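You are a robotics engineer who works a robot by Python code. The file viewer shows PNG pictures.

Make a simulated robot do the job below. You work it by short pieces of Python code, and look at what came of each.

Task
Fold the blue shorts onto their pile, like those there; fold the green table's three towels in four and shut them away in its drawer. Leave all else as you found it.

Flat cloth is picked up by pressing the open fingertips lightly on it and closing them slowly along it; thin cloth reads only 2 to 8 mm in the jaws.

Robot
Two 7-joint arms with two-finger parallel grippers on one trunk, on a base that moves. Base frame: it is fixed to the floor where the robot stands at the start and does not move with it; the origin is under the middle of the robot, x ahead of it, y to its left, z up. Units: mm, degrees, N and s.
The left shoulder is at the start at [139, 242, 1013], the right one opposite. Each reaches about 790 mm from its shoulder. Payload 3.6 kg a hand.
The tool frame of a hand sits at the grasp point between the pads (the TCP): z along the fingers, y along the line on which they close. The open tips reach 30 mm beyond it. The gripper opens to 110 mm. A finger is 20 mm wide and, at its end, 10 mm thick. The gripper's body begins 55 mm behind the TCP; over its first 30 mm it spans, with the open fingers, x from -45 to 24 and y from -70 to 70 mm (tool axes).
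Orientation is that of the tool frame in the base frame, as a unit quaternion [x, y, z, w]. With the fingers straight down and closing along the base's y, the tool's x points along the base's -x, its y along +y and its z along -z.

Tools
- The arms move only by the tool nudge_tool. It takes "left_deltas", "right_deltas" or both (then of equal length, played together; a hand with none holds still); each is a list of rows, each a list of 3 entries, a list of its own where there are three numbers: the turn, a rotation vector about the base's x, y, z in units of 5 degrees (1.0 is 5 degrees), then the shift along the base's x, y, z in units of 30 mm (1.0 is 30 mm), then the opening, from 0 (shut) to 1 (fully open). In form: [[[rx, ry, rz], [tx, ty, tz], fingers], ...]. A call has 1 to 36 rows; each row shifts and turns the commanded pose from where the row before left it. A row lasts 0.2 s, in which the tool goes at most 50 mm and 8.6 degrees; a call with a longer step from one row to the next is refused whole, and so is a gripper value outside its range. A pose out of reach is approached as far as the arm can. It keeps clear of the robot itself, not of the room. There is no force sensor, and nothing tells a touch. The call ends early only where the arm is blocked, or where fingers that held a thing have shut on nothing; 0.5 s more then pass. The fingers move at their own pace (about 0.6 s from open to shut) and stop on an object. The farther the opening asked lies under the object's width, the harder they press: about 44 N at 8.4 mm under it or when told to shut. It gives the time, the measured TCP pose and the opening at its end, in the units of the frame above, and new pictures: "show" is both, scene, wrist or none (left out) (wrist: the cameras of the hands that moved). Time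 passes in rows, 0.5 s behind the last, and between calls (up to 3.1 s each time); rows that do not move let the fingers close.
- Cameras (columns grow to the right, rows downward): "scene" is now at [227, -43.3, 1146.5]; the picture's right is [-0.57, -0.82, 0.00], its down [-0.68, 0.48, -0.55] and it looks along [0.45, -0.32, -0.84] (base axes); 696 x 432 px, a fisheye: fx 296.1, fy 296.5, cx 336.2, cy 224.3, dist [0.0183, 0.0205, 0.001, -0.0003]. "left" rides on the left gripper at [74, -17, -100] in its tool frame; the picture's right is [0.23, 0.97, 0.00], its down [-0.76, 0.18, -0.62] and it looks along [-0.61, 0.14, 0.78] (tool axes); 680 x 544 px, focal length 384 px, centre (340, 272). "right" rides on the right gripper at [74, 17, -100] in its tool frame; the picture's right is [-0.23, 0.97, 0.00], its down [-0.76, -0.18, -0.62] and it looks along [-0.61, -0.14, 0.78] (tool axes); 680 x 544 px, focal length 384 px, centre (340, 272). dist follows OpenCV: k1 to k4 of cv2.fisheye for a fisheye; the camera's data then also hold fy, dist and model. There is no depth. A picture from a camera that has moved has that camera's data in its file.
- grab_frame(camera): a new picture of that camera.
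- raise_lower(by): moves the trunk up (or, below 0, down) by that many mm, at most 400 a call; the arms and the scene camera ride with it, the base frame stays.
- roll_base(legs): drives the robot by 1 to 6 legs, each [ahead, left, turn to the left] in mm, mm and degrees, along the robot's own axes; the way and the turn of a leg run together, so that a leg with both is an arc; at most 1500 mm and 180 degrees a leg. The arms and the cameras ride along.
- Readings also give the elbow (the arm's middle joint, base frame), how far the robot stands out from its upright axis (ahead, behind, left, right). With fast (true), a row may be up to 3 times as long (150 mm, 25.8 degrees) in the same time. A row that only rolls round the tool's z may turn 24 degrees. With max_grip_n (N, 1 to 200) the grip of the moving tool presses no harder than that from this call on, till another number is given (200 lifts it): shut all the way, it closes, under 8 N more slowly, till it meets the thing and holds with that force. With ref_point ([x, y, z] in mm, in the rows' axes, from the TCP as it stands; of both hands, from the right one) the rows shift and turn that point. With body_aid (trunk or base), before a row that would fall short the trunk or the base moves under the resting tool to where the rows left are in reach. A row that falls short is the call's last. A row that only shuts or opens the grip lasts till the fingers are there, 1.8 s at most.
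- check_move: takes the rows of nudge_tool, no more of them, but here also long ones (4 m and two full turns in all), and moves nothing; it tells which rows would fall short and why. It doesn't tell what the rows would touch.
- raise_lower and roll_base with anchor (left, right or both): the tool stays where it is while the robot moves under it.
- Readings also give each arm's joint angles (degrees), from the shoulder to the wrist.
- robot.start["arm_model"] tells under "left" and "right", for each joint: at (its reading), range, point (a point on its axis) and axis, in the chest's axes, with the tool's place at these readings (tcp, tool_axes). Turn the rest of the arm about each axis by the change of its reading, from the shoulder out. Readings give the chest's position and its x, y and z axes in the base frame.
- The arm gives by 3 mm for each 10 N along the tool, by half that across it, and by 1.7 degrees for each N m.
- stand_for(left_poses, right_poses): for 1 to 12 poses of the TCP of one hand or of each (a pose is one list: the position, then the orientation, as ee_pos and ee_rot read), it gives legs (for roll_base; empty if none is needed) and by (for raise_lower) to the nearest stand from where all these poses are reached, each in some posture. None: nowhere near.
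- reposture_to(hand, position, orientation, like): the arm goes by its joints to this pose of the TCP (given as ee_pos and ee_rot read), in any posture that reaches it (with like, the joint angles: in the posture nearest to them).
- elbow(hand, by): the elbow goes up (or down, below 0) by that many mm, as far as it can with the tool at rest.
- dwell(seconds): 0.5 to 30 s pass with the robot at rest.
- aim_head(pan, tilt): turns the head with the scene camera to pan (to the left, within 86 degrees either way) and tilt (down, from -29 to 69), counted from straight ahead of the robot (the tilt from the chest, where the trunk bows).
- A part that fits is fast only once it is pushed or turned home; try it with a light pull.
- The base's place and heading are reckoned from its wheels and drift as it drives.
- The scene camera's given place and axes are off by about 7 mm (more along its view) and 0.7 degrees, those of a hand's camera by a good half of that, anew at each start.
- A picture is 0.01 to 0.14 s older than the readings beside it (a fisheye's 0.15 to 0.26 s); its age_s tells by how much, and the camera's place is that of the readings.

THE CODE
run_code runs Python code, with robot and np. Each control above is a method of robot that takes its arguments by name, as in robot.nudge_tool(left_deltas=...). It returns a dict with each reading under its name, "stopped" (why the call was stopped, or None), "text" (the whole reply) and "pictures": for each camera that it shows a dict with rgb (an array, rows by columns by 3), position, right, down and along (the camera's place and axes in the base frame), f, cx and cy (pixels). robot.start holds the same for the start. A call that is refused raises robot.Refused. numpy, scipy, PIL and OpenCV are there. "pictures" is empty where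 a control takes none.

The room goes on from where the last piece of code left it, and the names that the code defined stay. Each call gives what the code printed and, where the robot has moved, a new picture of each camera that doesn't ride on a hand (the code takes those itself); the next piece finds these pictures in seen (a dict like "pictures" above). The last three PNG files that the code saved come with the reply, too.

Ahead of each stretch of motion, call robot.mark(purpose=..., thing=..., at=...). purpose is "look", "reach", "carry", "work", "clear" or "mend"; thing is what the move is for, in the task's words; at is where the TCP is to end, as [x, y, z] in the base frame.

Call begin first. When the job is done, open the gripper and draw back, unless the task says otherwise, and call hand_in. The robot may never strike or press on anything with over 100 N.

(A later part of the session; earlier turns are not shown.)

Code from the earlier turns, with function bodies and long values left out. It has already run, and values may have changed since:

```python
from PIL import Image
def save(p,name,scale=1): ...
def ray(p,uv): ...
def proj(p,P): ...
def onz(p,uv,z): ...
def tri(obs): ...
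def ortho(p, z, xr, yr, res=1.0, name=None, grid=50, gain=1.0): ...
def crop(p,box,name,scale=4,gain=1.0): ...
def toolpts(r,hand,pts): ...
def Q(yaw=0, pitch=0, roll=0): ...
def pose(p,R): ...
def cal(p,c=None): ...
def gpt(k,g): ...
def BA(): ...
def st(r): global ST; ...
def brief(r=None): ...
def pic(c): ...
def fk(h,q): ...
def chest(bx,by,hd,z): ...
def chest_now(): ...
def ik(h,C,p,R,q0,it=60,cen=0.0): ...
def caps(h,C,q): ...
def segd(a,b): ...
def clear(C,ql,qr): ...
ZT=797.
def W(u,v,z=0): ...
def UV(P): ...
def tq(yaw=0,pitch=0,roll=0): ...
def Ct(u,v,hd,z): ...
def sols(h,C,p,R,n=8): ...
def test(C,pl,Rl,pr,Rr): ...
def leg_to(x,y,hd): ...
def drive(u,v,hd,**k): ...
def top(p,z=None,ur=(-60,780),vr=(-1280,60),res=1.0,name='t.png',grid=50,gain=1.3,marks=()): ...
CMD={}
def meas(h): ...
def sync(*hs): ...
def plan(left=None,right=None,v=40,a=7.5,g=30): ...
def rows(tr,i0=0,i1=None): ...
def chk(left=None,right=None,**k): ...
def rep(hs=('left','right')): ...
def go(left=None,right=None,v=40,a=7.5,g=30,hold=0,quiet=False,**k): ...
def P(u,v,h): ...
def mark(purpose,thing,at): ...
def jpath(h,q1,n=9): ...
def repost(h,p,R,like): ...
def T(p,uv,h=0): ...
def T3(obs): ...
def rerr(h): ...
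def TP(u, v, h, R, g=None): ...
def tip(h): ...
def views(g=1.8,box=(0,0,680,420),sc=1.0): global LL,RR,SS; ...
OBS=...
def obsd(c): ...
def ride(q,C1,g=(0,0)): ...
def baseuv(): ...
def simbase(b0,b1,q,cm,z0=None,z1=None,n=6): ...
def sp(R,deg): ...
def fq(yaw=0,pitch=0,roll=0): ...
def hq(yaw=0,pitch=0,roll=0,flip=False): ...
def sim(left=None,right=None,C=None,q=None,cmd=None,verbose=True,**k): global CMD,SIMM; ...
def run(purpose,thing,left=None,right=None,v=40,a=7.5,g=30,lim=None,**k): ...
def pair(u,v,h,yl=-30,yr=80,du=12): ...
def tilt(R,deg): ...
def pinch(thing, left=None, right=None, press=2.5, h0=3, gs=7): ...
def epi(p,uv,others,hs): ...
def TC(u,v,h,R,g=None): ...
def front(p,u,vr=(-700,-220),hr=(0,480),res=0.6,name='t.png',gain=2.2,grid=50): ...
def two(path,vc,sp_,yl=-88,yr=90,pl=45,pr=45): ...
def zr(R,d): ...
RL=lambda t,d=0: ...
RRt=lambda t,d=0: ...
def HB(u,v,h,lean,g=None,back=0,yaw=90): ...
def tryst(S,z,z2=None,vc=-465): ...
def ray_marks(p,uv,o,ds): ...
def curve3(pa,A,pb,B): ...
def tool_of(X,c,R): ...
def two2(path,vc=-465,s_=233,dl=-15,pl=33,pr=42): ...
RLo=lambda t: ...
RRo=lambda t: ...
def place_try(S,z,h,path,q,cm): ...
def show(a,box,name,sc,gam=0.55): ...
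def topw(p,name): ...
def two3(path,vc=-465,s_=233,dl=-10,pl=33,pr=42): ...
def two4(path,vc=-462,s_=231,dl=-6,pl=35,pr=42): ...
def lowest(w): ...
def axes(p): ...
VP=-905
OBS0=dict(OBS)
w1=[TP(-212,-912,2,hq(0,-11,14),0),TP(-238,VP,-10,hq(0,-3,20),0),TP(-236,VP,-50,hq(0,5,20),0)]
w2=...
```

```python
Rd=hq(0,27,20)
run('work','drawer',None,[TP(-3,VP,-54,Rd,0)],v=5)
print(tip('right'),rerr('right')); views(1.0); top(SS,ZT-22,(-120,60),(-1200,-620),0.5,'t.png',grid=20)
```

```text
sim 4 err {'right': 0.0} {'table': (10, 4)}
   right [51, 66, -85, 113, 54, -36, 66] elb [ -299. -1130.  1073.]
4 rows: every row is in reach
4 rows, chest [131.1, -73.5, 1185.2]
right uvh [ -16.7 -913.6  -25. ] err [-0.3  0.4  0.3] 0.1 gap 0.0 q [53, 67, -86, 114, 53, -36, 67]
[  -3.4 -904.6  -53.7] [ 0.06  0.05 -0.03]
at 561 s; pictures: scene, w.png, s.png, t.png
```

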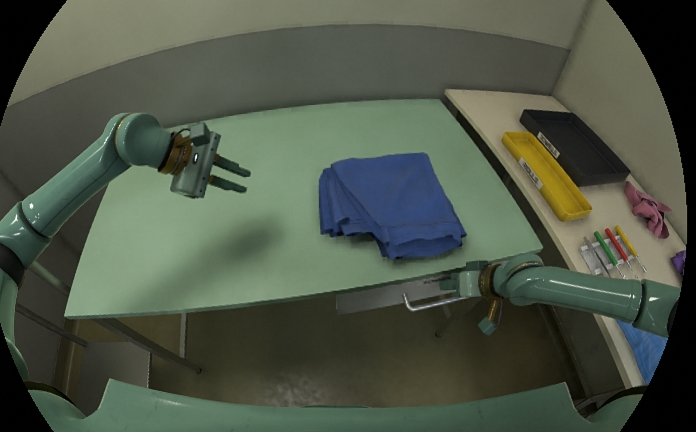

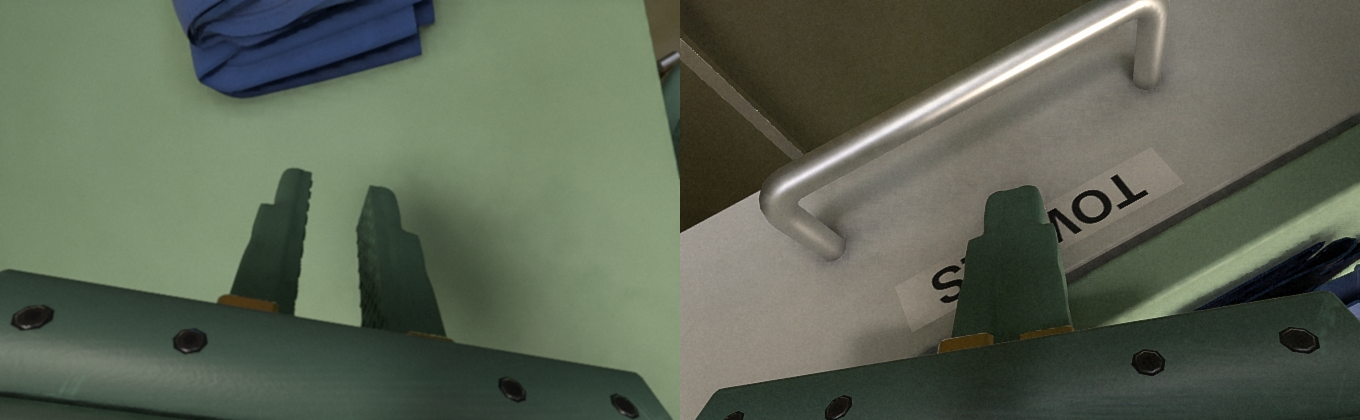

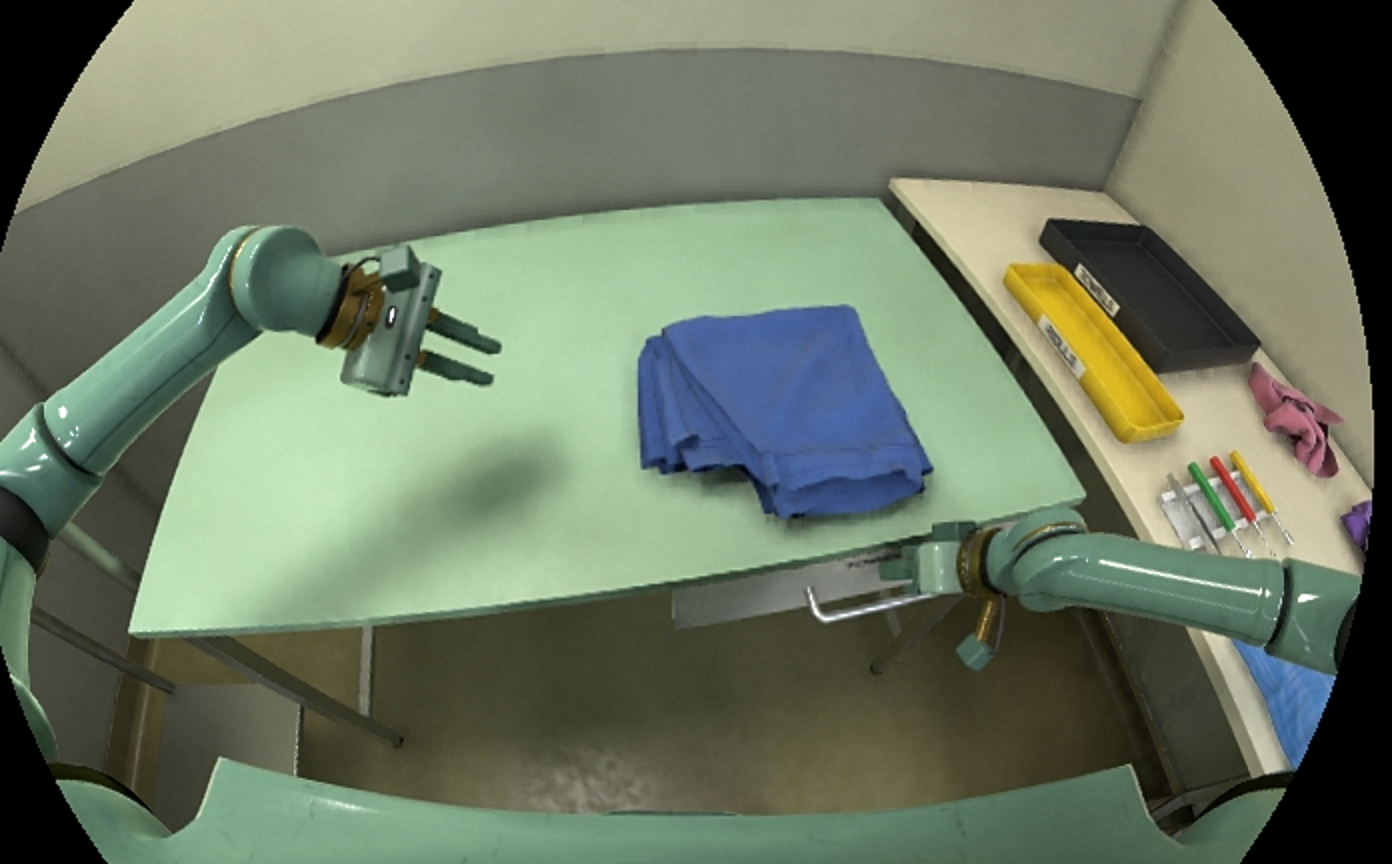

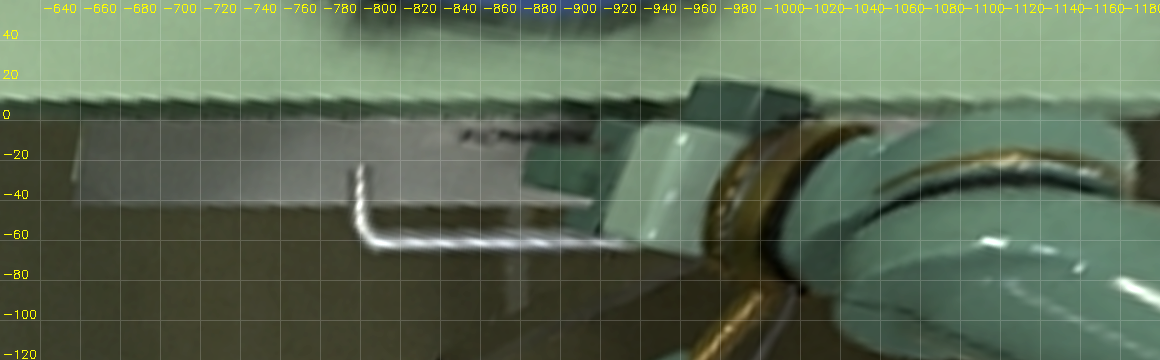

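```python
run('work','drawer',None,[TP(1.5,VP,-54,Rd,0)],v=2.5)
print(tip('right'),rerr('right')); views(1.0); top(SS,ZT-22,(-120,60),(-1200,-620),0.5,'t.png',grid=20)
```

```text
sim 2 err {'right': 0.0} {'table': (7, 2)}
   right [52, 66, -85, 113, 55, -36, 66] elb [ -295. -1129.  1073.]
2 rows: every row is in reach
2 rows, chest [129.3, -73.7, 1185.1]
right uvh [ -16.6 -913.6  -25. ] err [-4.7  0.4  0.3] 0.3 gap 0.0 q [53, 66, -86, 113, 54, -36, 67]
[  -3.4 -904.6  -53.7] [0.06 0.3  0.01]
at 562 s; pictures: scene, w.png, s.png, t.png
```

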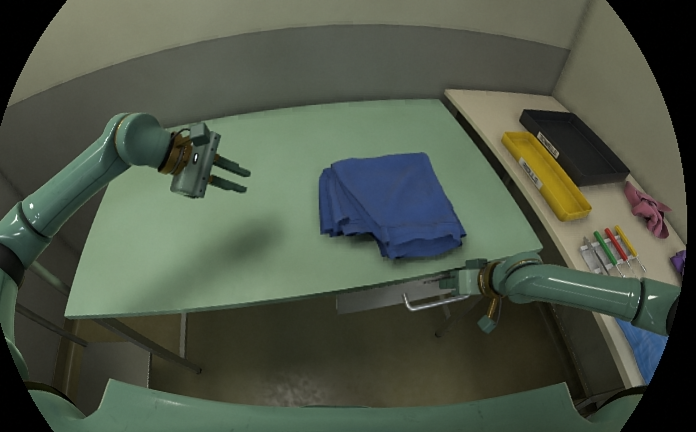

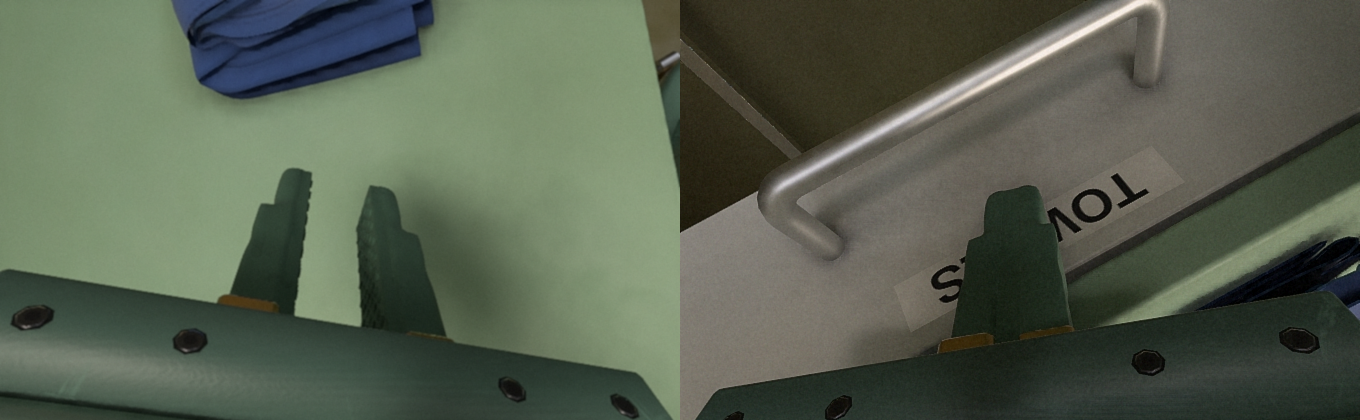

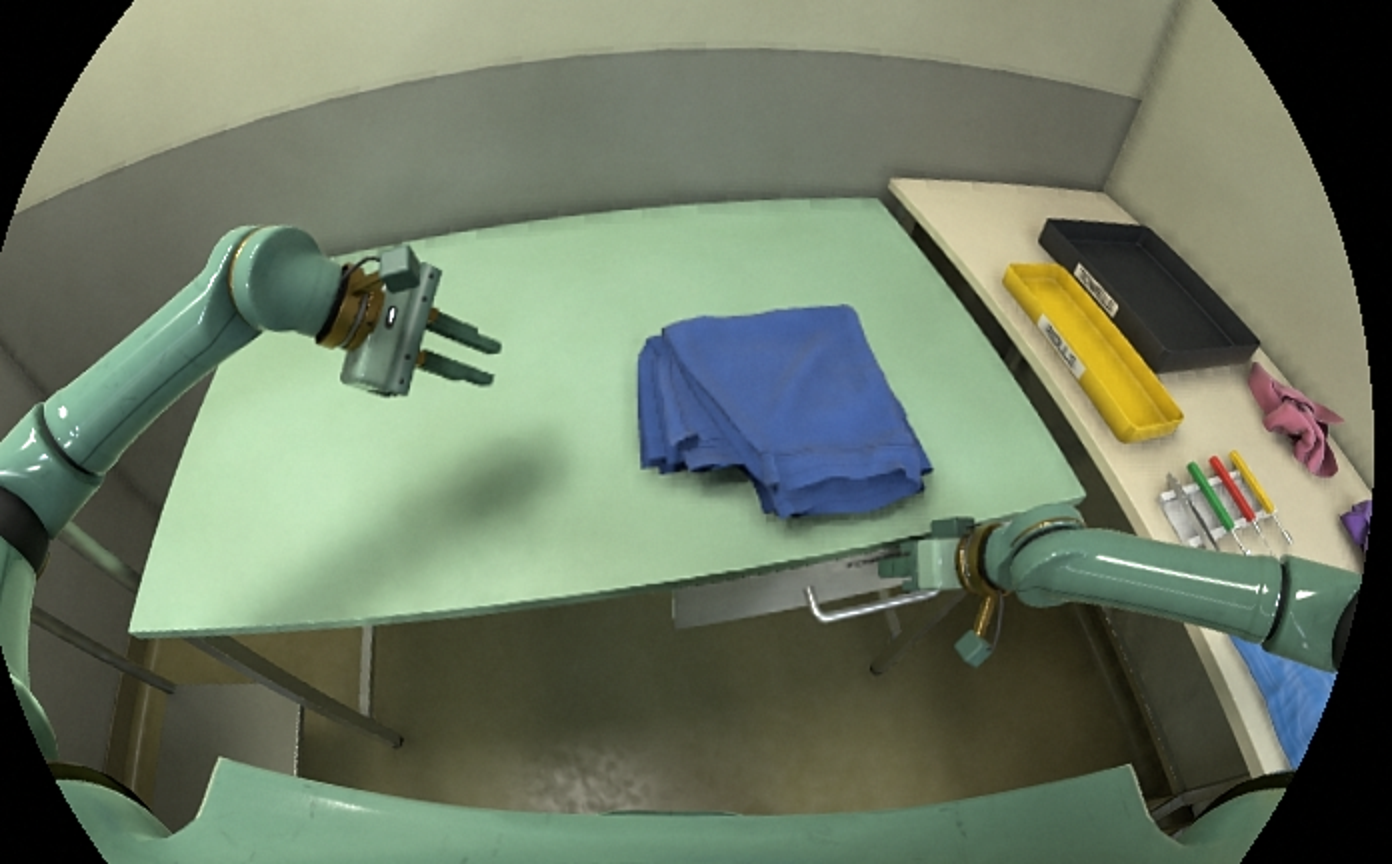

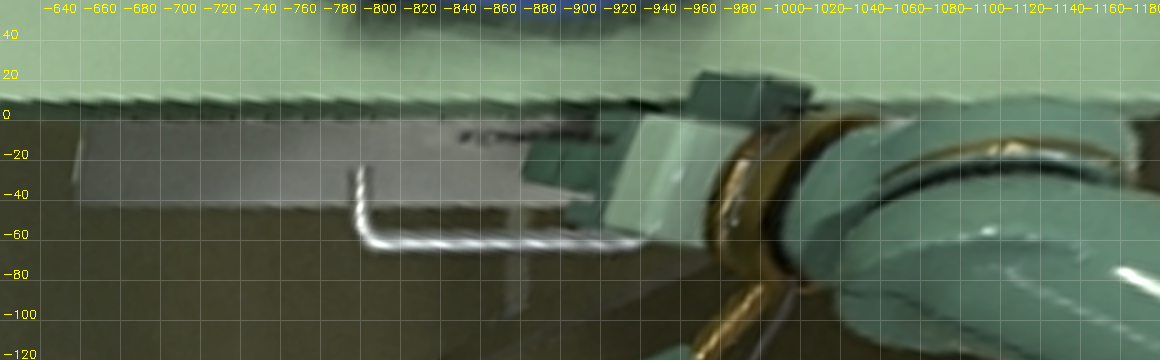

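```python
Rl=CMD['left'][1]
wr=[TP(-28,VP,-48,Rd,0),TP(-60,-925,15,hq(0,20,22),30),TP(-65,-965,100,hq(0,10,24),80)]
wl=[(None,None,None),TC(140,-490,175,Rl,45),TC(100,-450,200,Rl,80)]
run('clear','drawer',wl,wr,v=[14,30,32])
views(1.0); top(SS,ZT-22,(-120,60),(-1200,-620),0.5,'a.png',grid=20); top(SS,ZT+45,(0,400),(-1050,-580),0.5,'b.png',gain=1.7)
A=np.asarray(Image.open('a.png'));B=np.asarray(Image.open('b.png')); Wd=max(A.shape[1],B.shape[1])
Image.fromarray(np.concatenate([np.pad(x,((0,0),(0,Wd-x.shape[1]),(0,0))) for x in (B,A)],0)).save('t.png'); views(1.2)
```

```text
sim 8 err {'left': 0.0, 'right': 0.0} {'stand': (69, 8), 'table': (6, 0)}
   left [66, 76, -58, 122, -96, 63, -87] elb [-131.  -89. 1141.]
   right [70, 86, -78, 122, 117, -68, 40] elb [ -365. -1154.  1165.]
8 rows: every row is in reach
8 rows, chest [131.1, -73.6, 1185.1]
left uvh [  94.7 -431.2  221.3] err [-0.1 -0.6 -0.2] 0.3 gap 79.8 q [63, 76, -55, 123, -97, 64, -87]
right uvh [ -70.5 -976.2  128.3] err [-0.4  0.6  0.3] 0.2 gap 80.3 q [70, 87, -78, 123, 117, -68, 40]
at 564 s; pictures: scene, t.png, w.png, s.png
```

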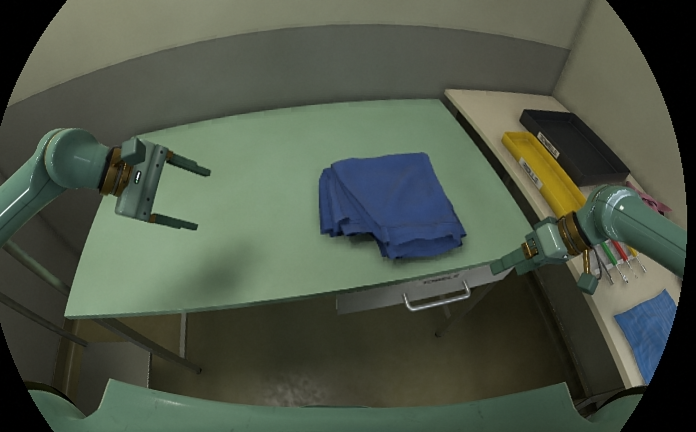

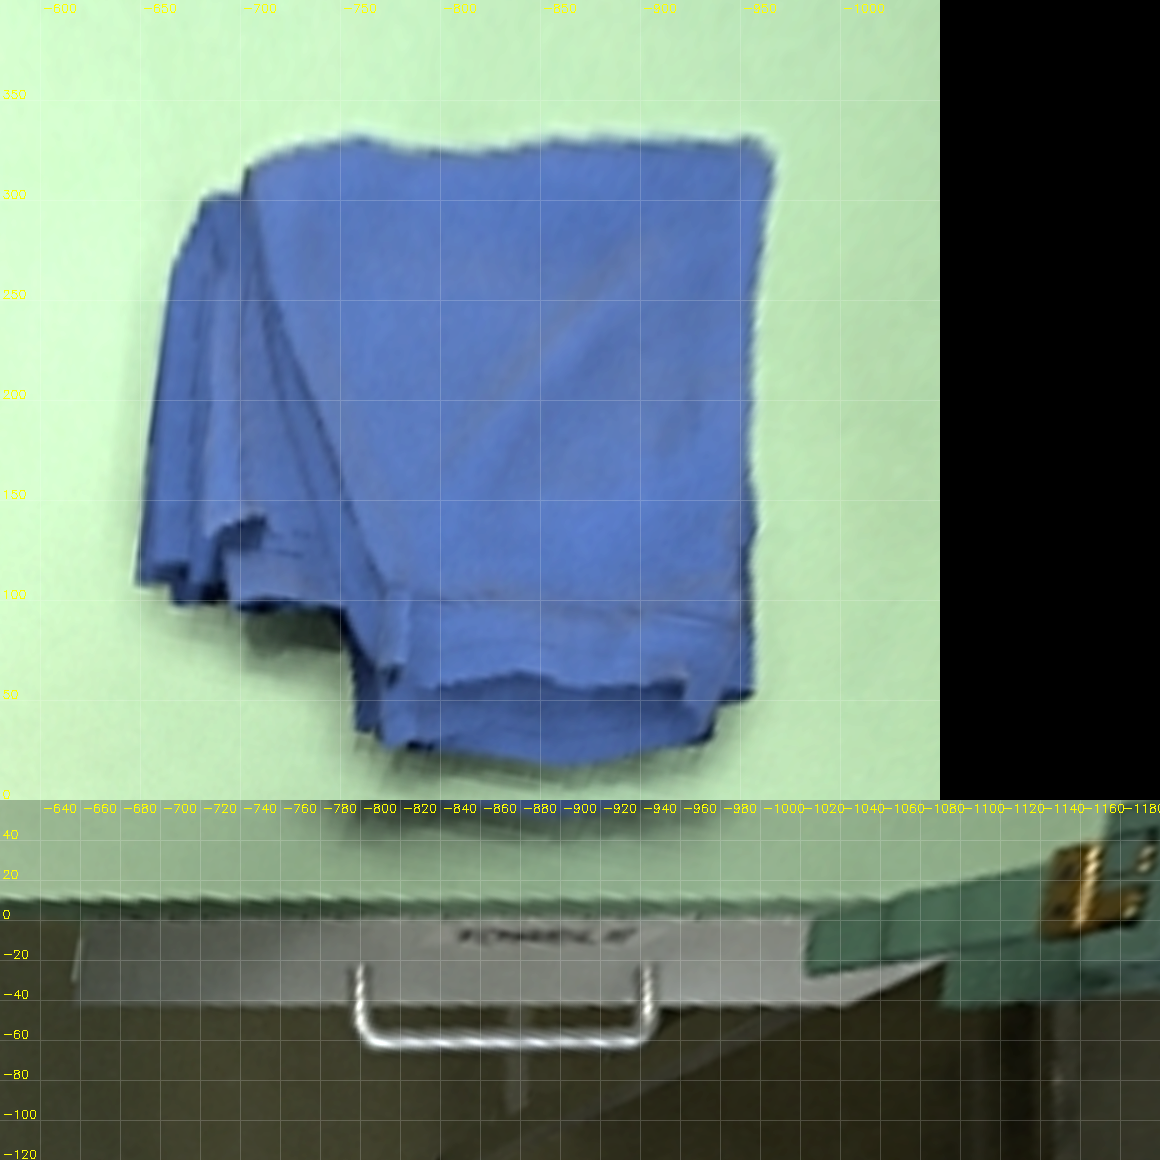

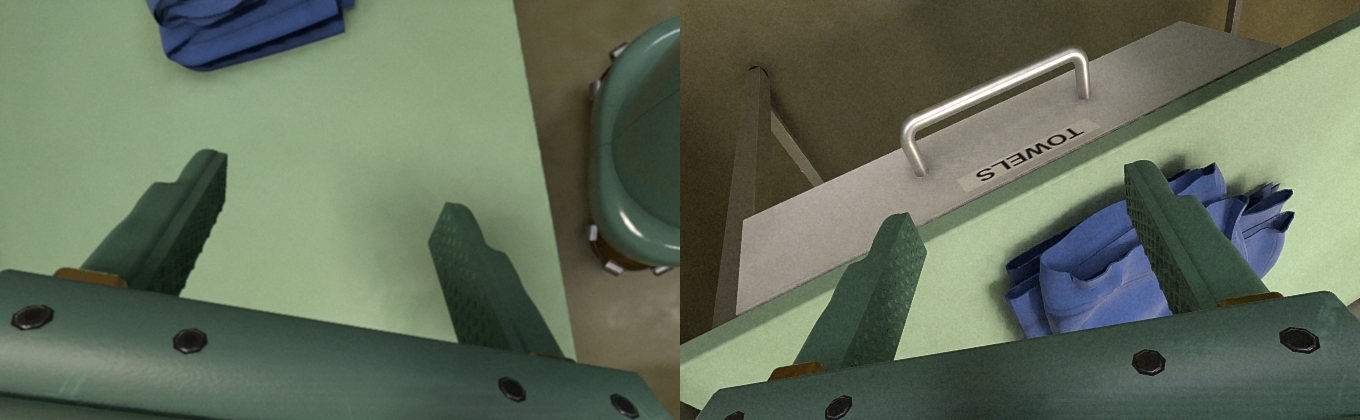

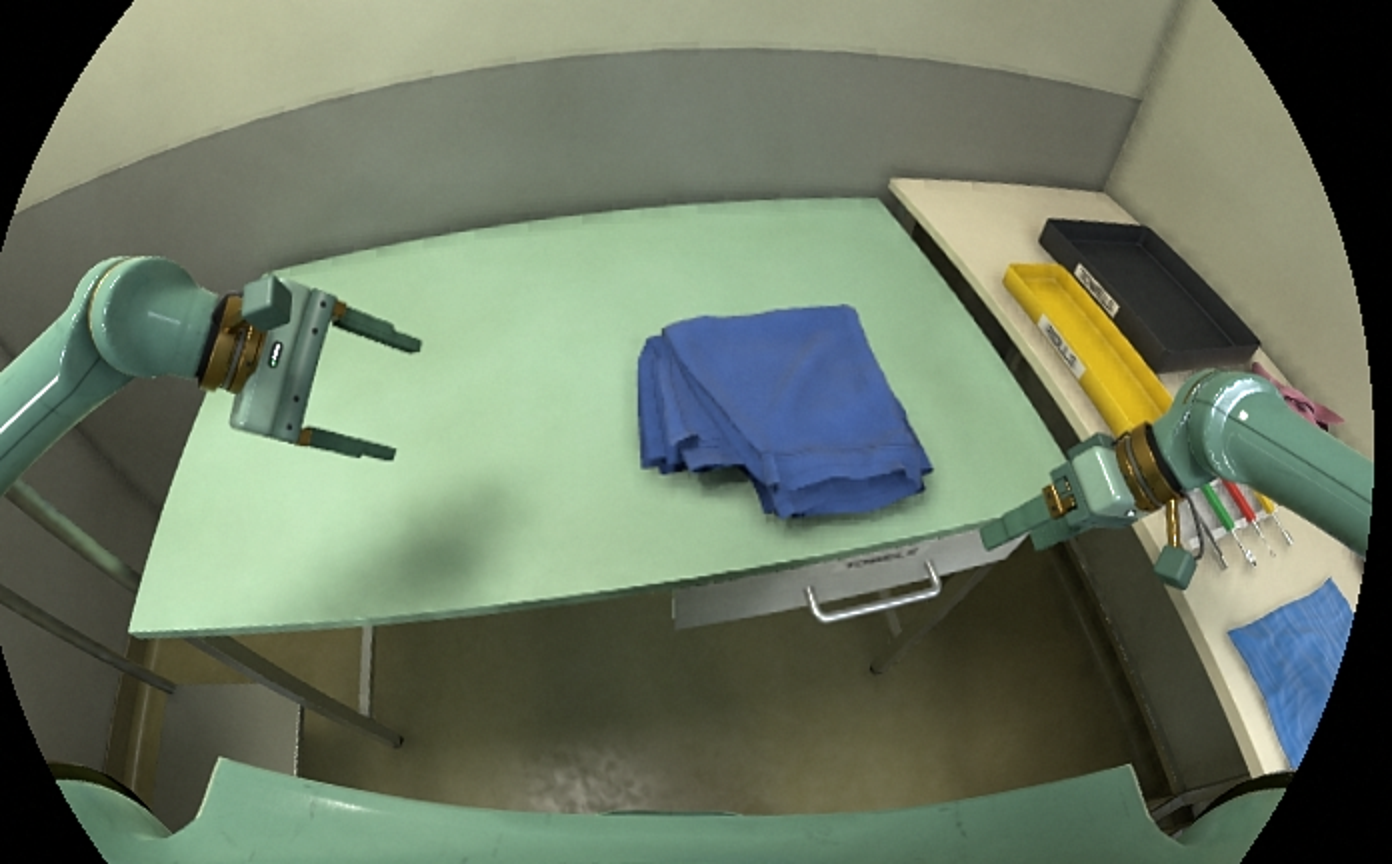

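Request:
hand_in()

```text
Handed in.
```

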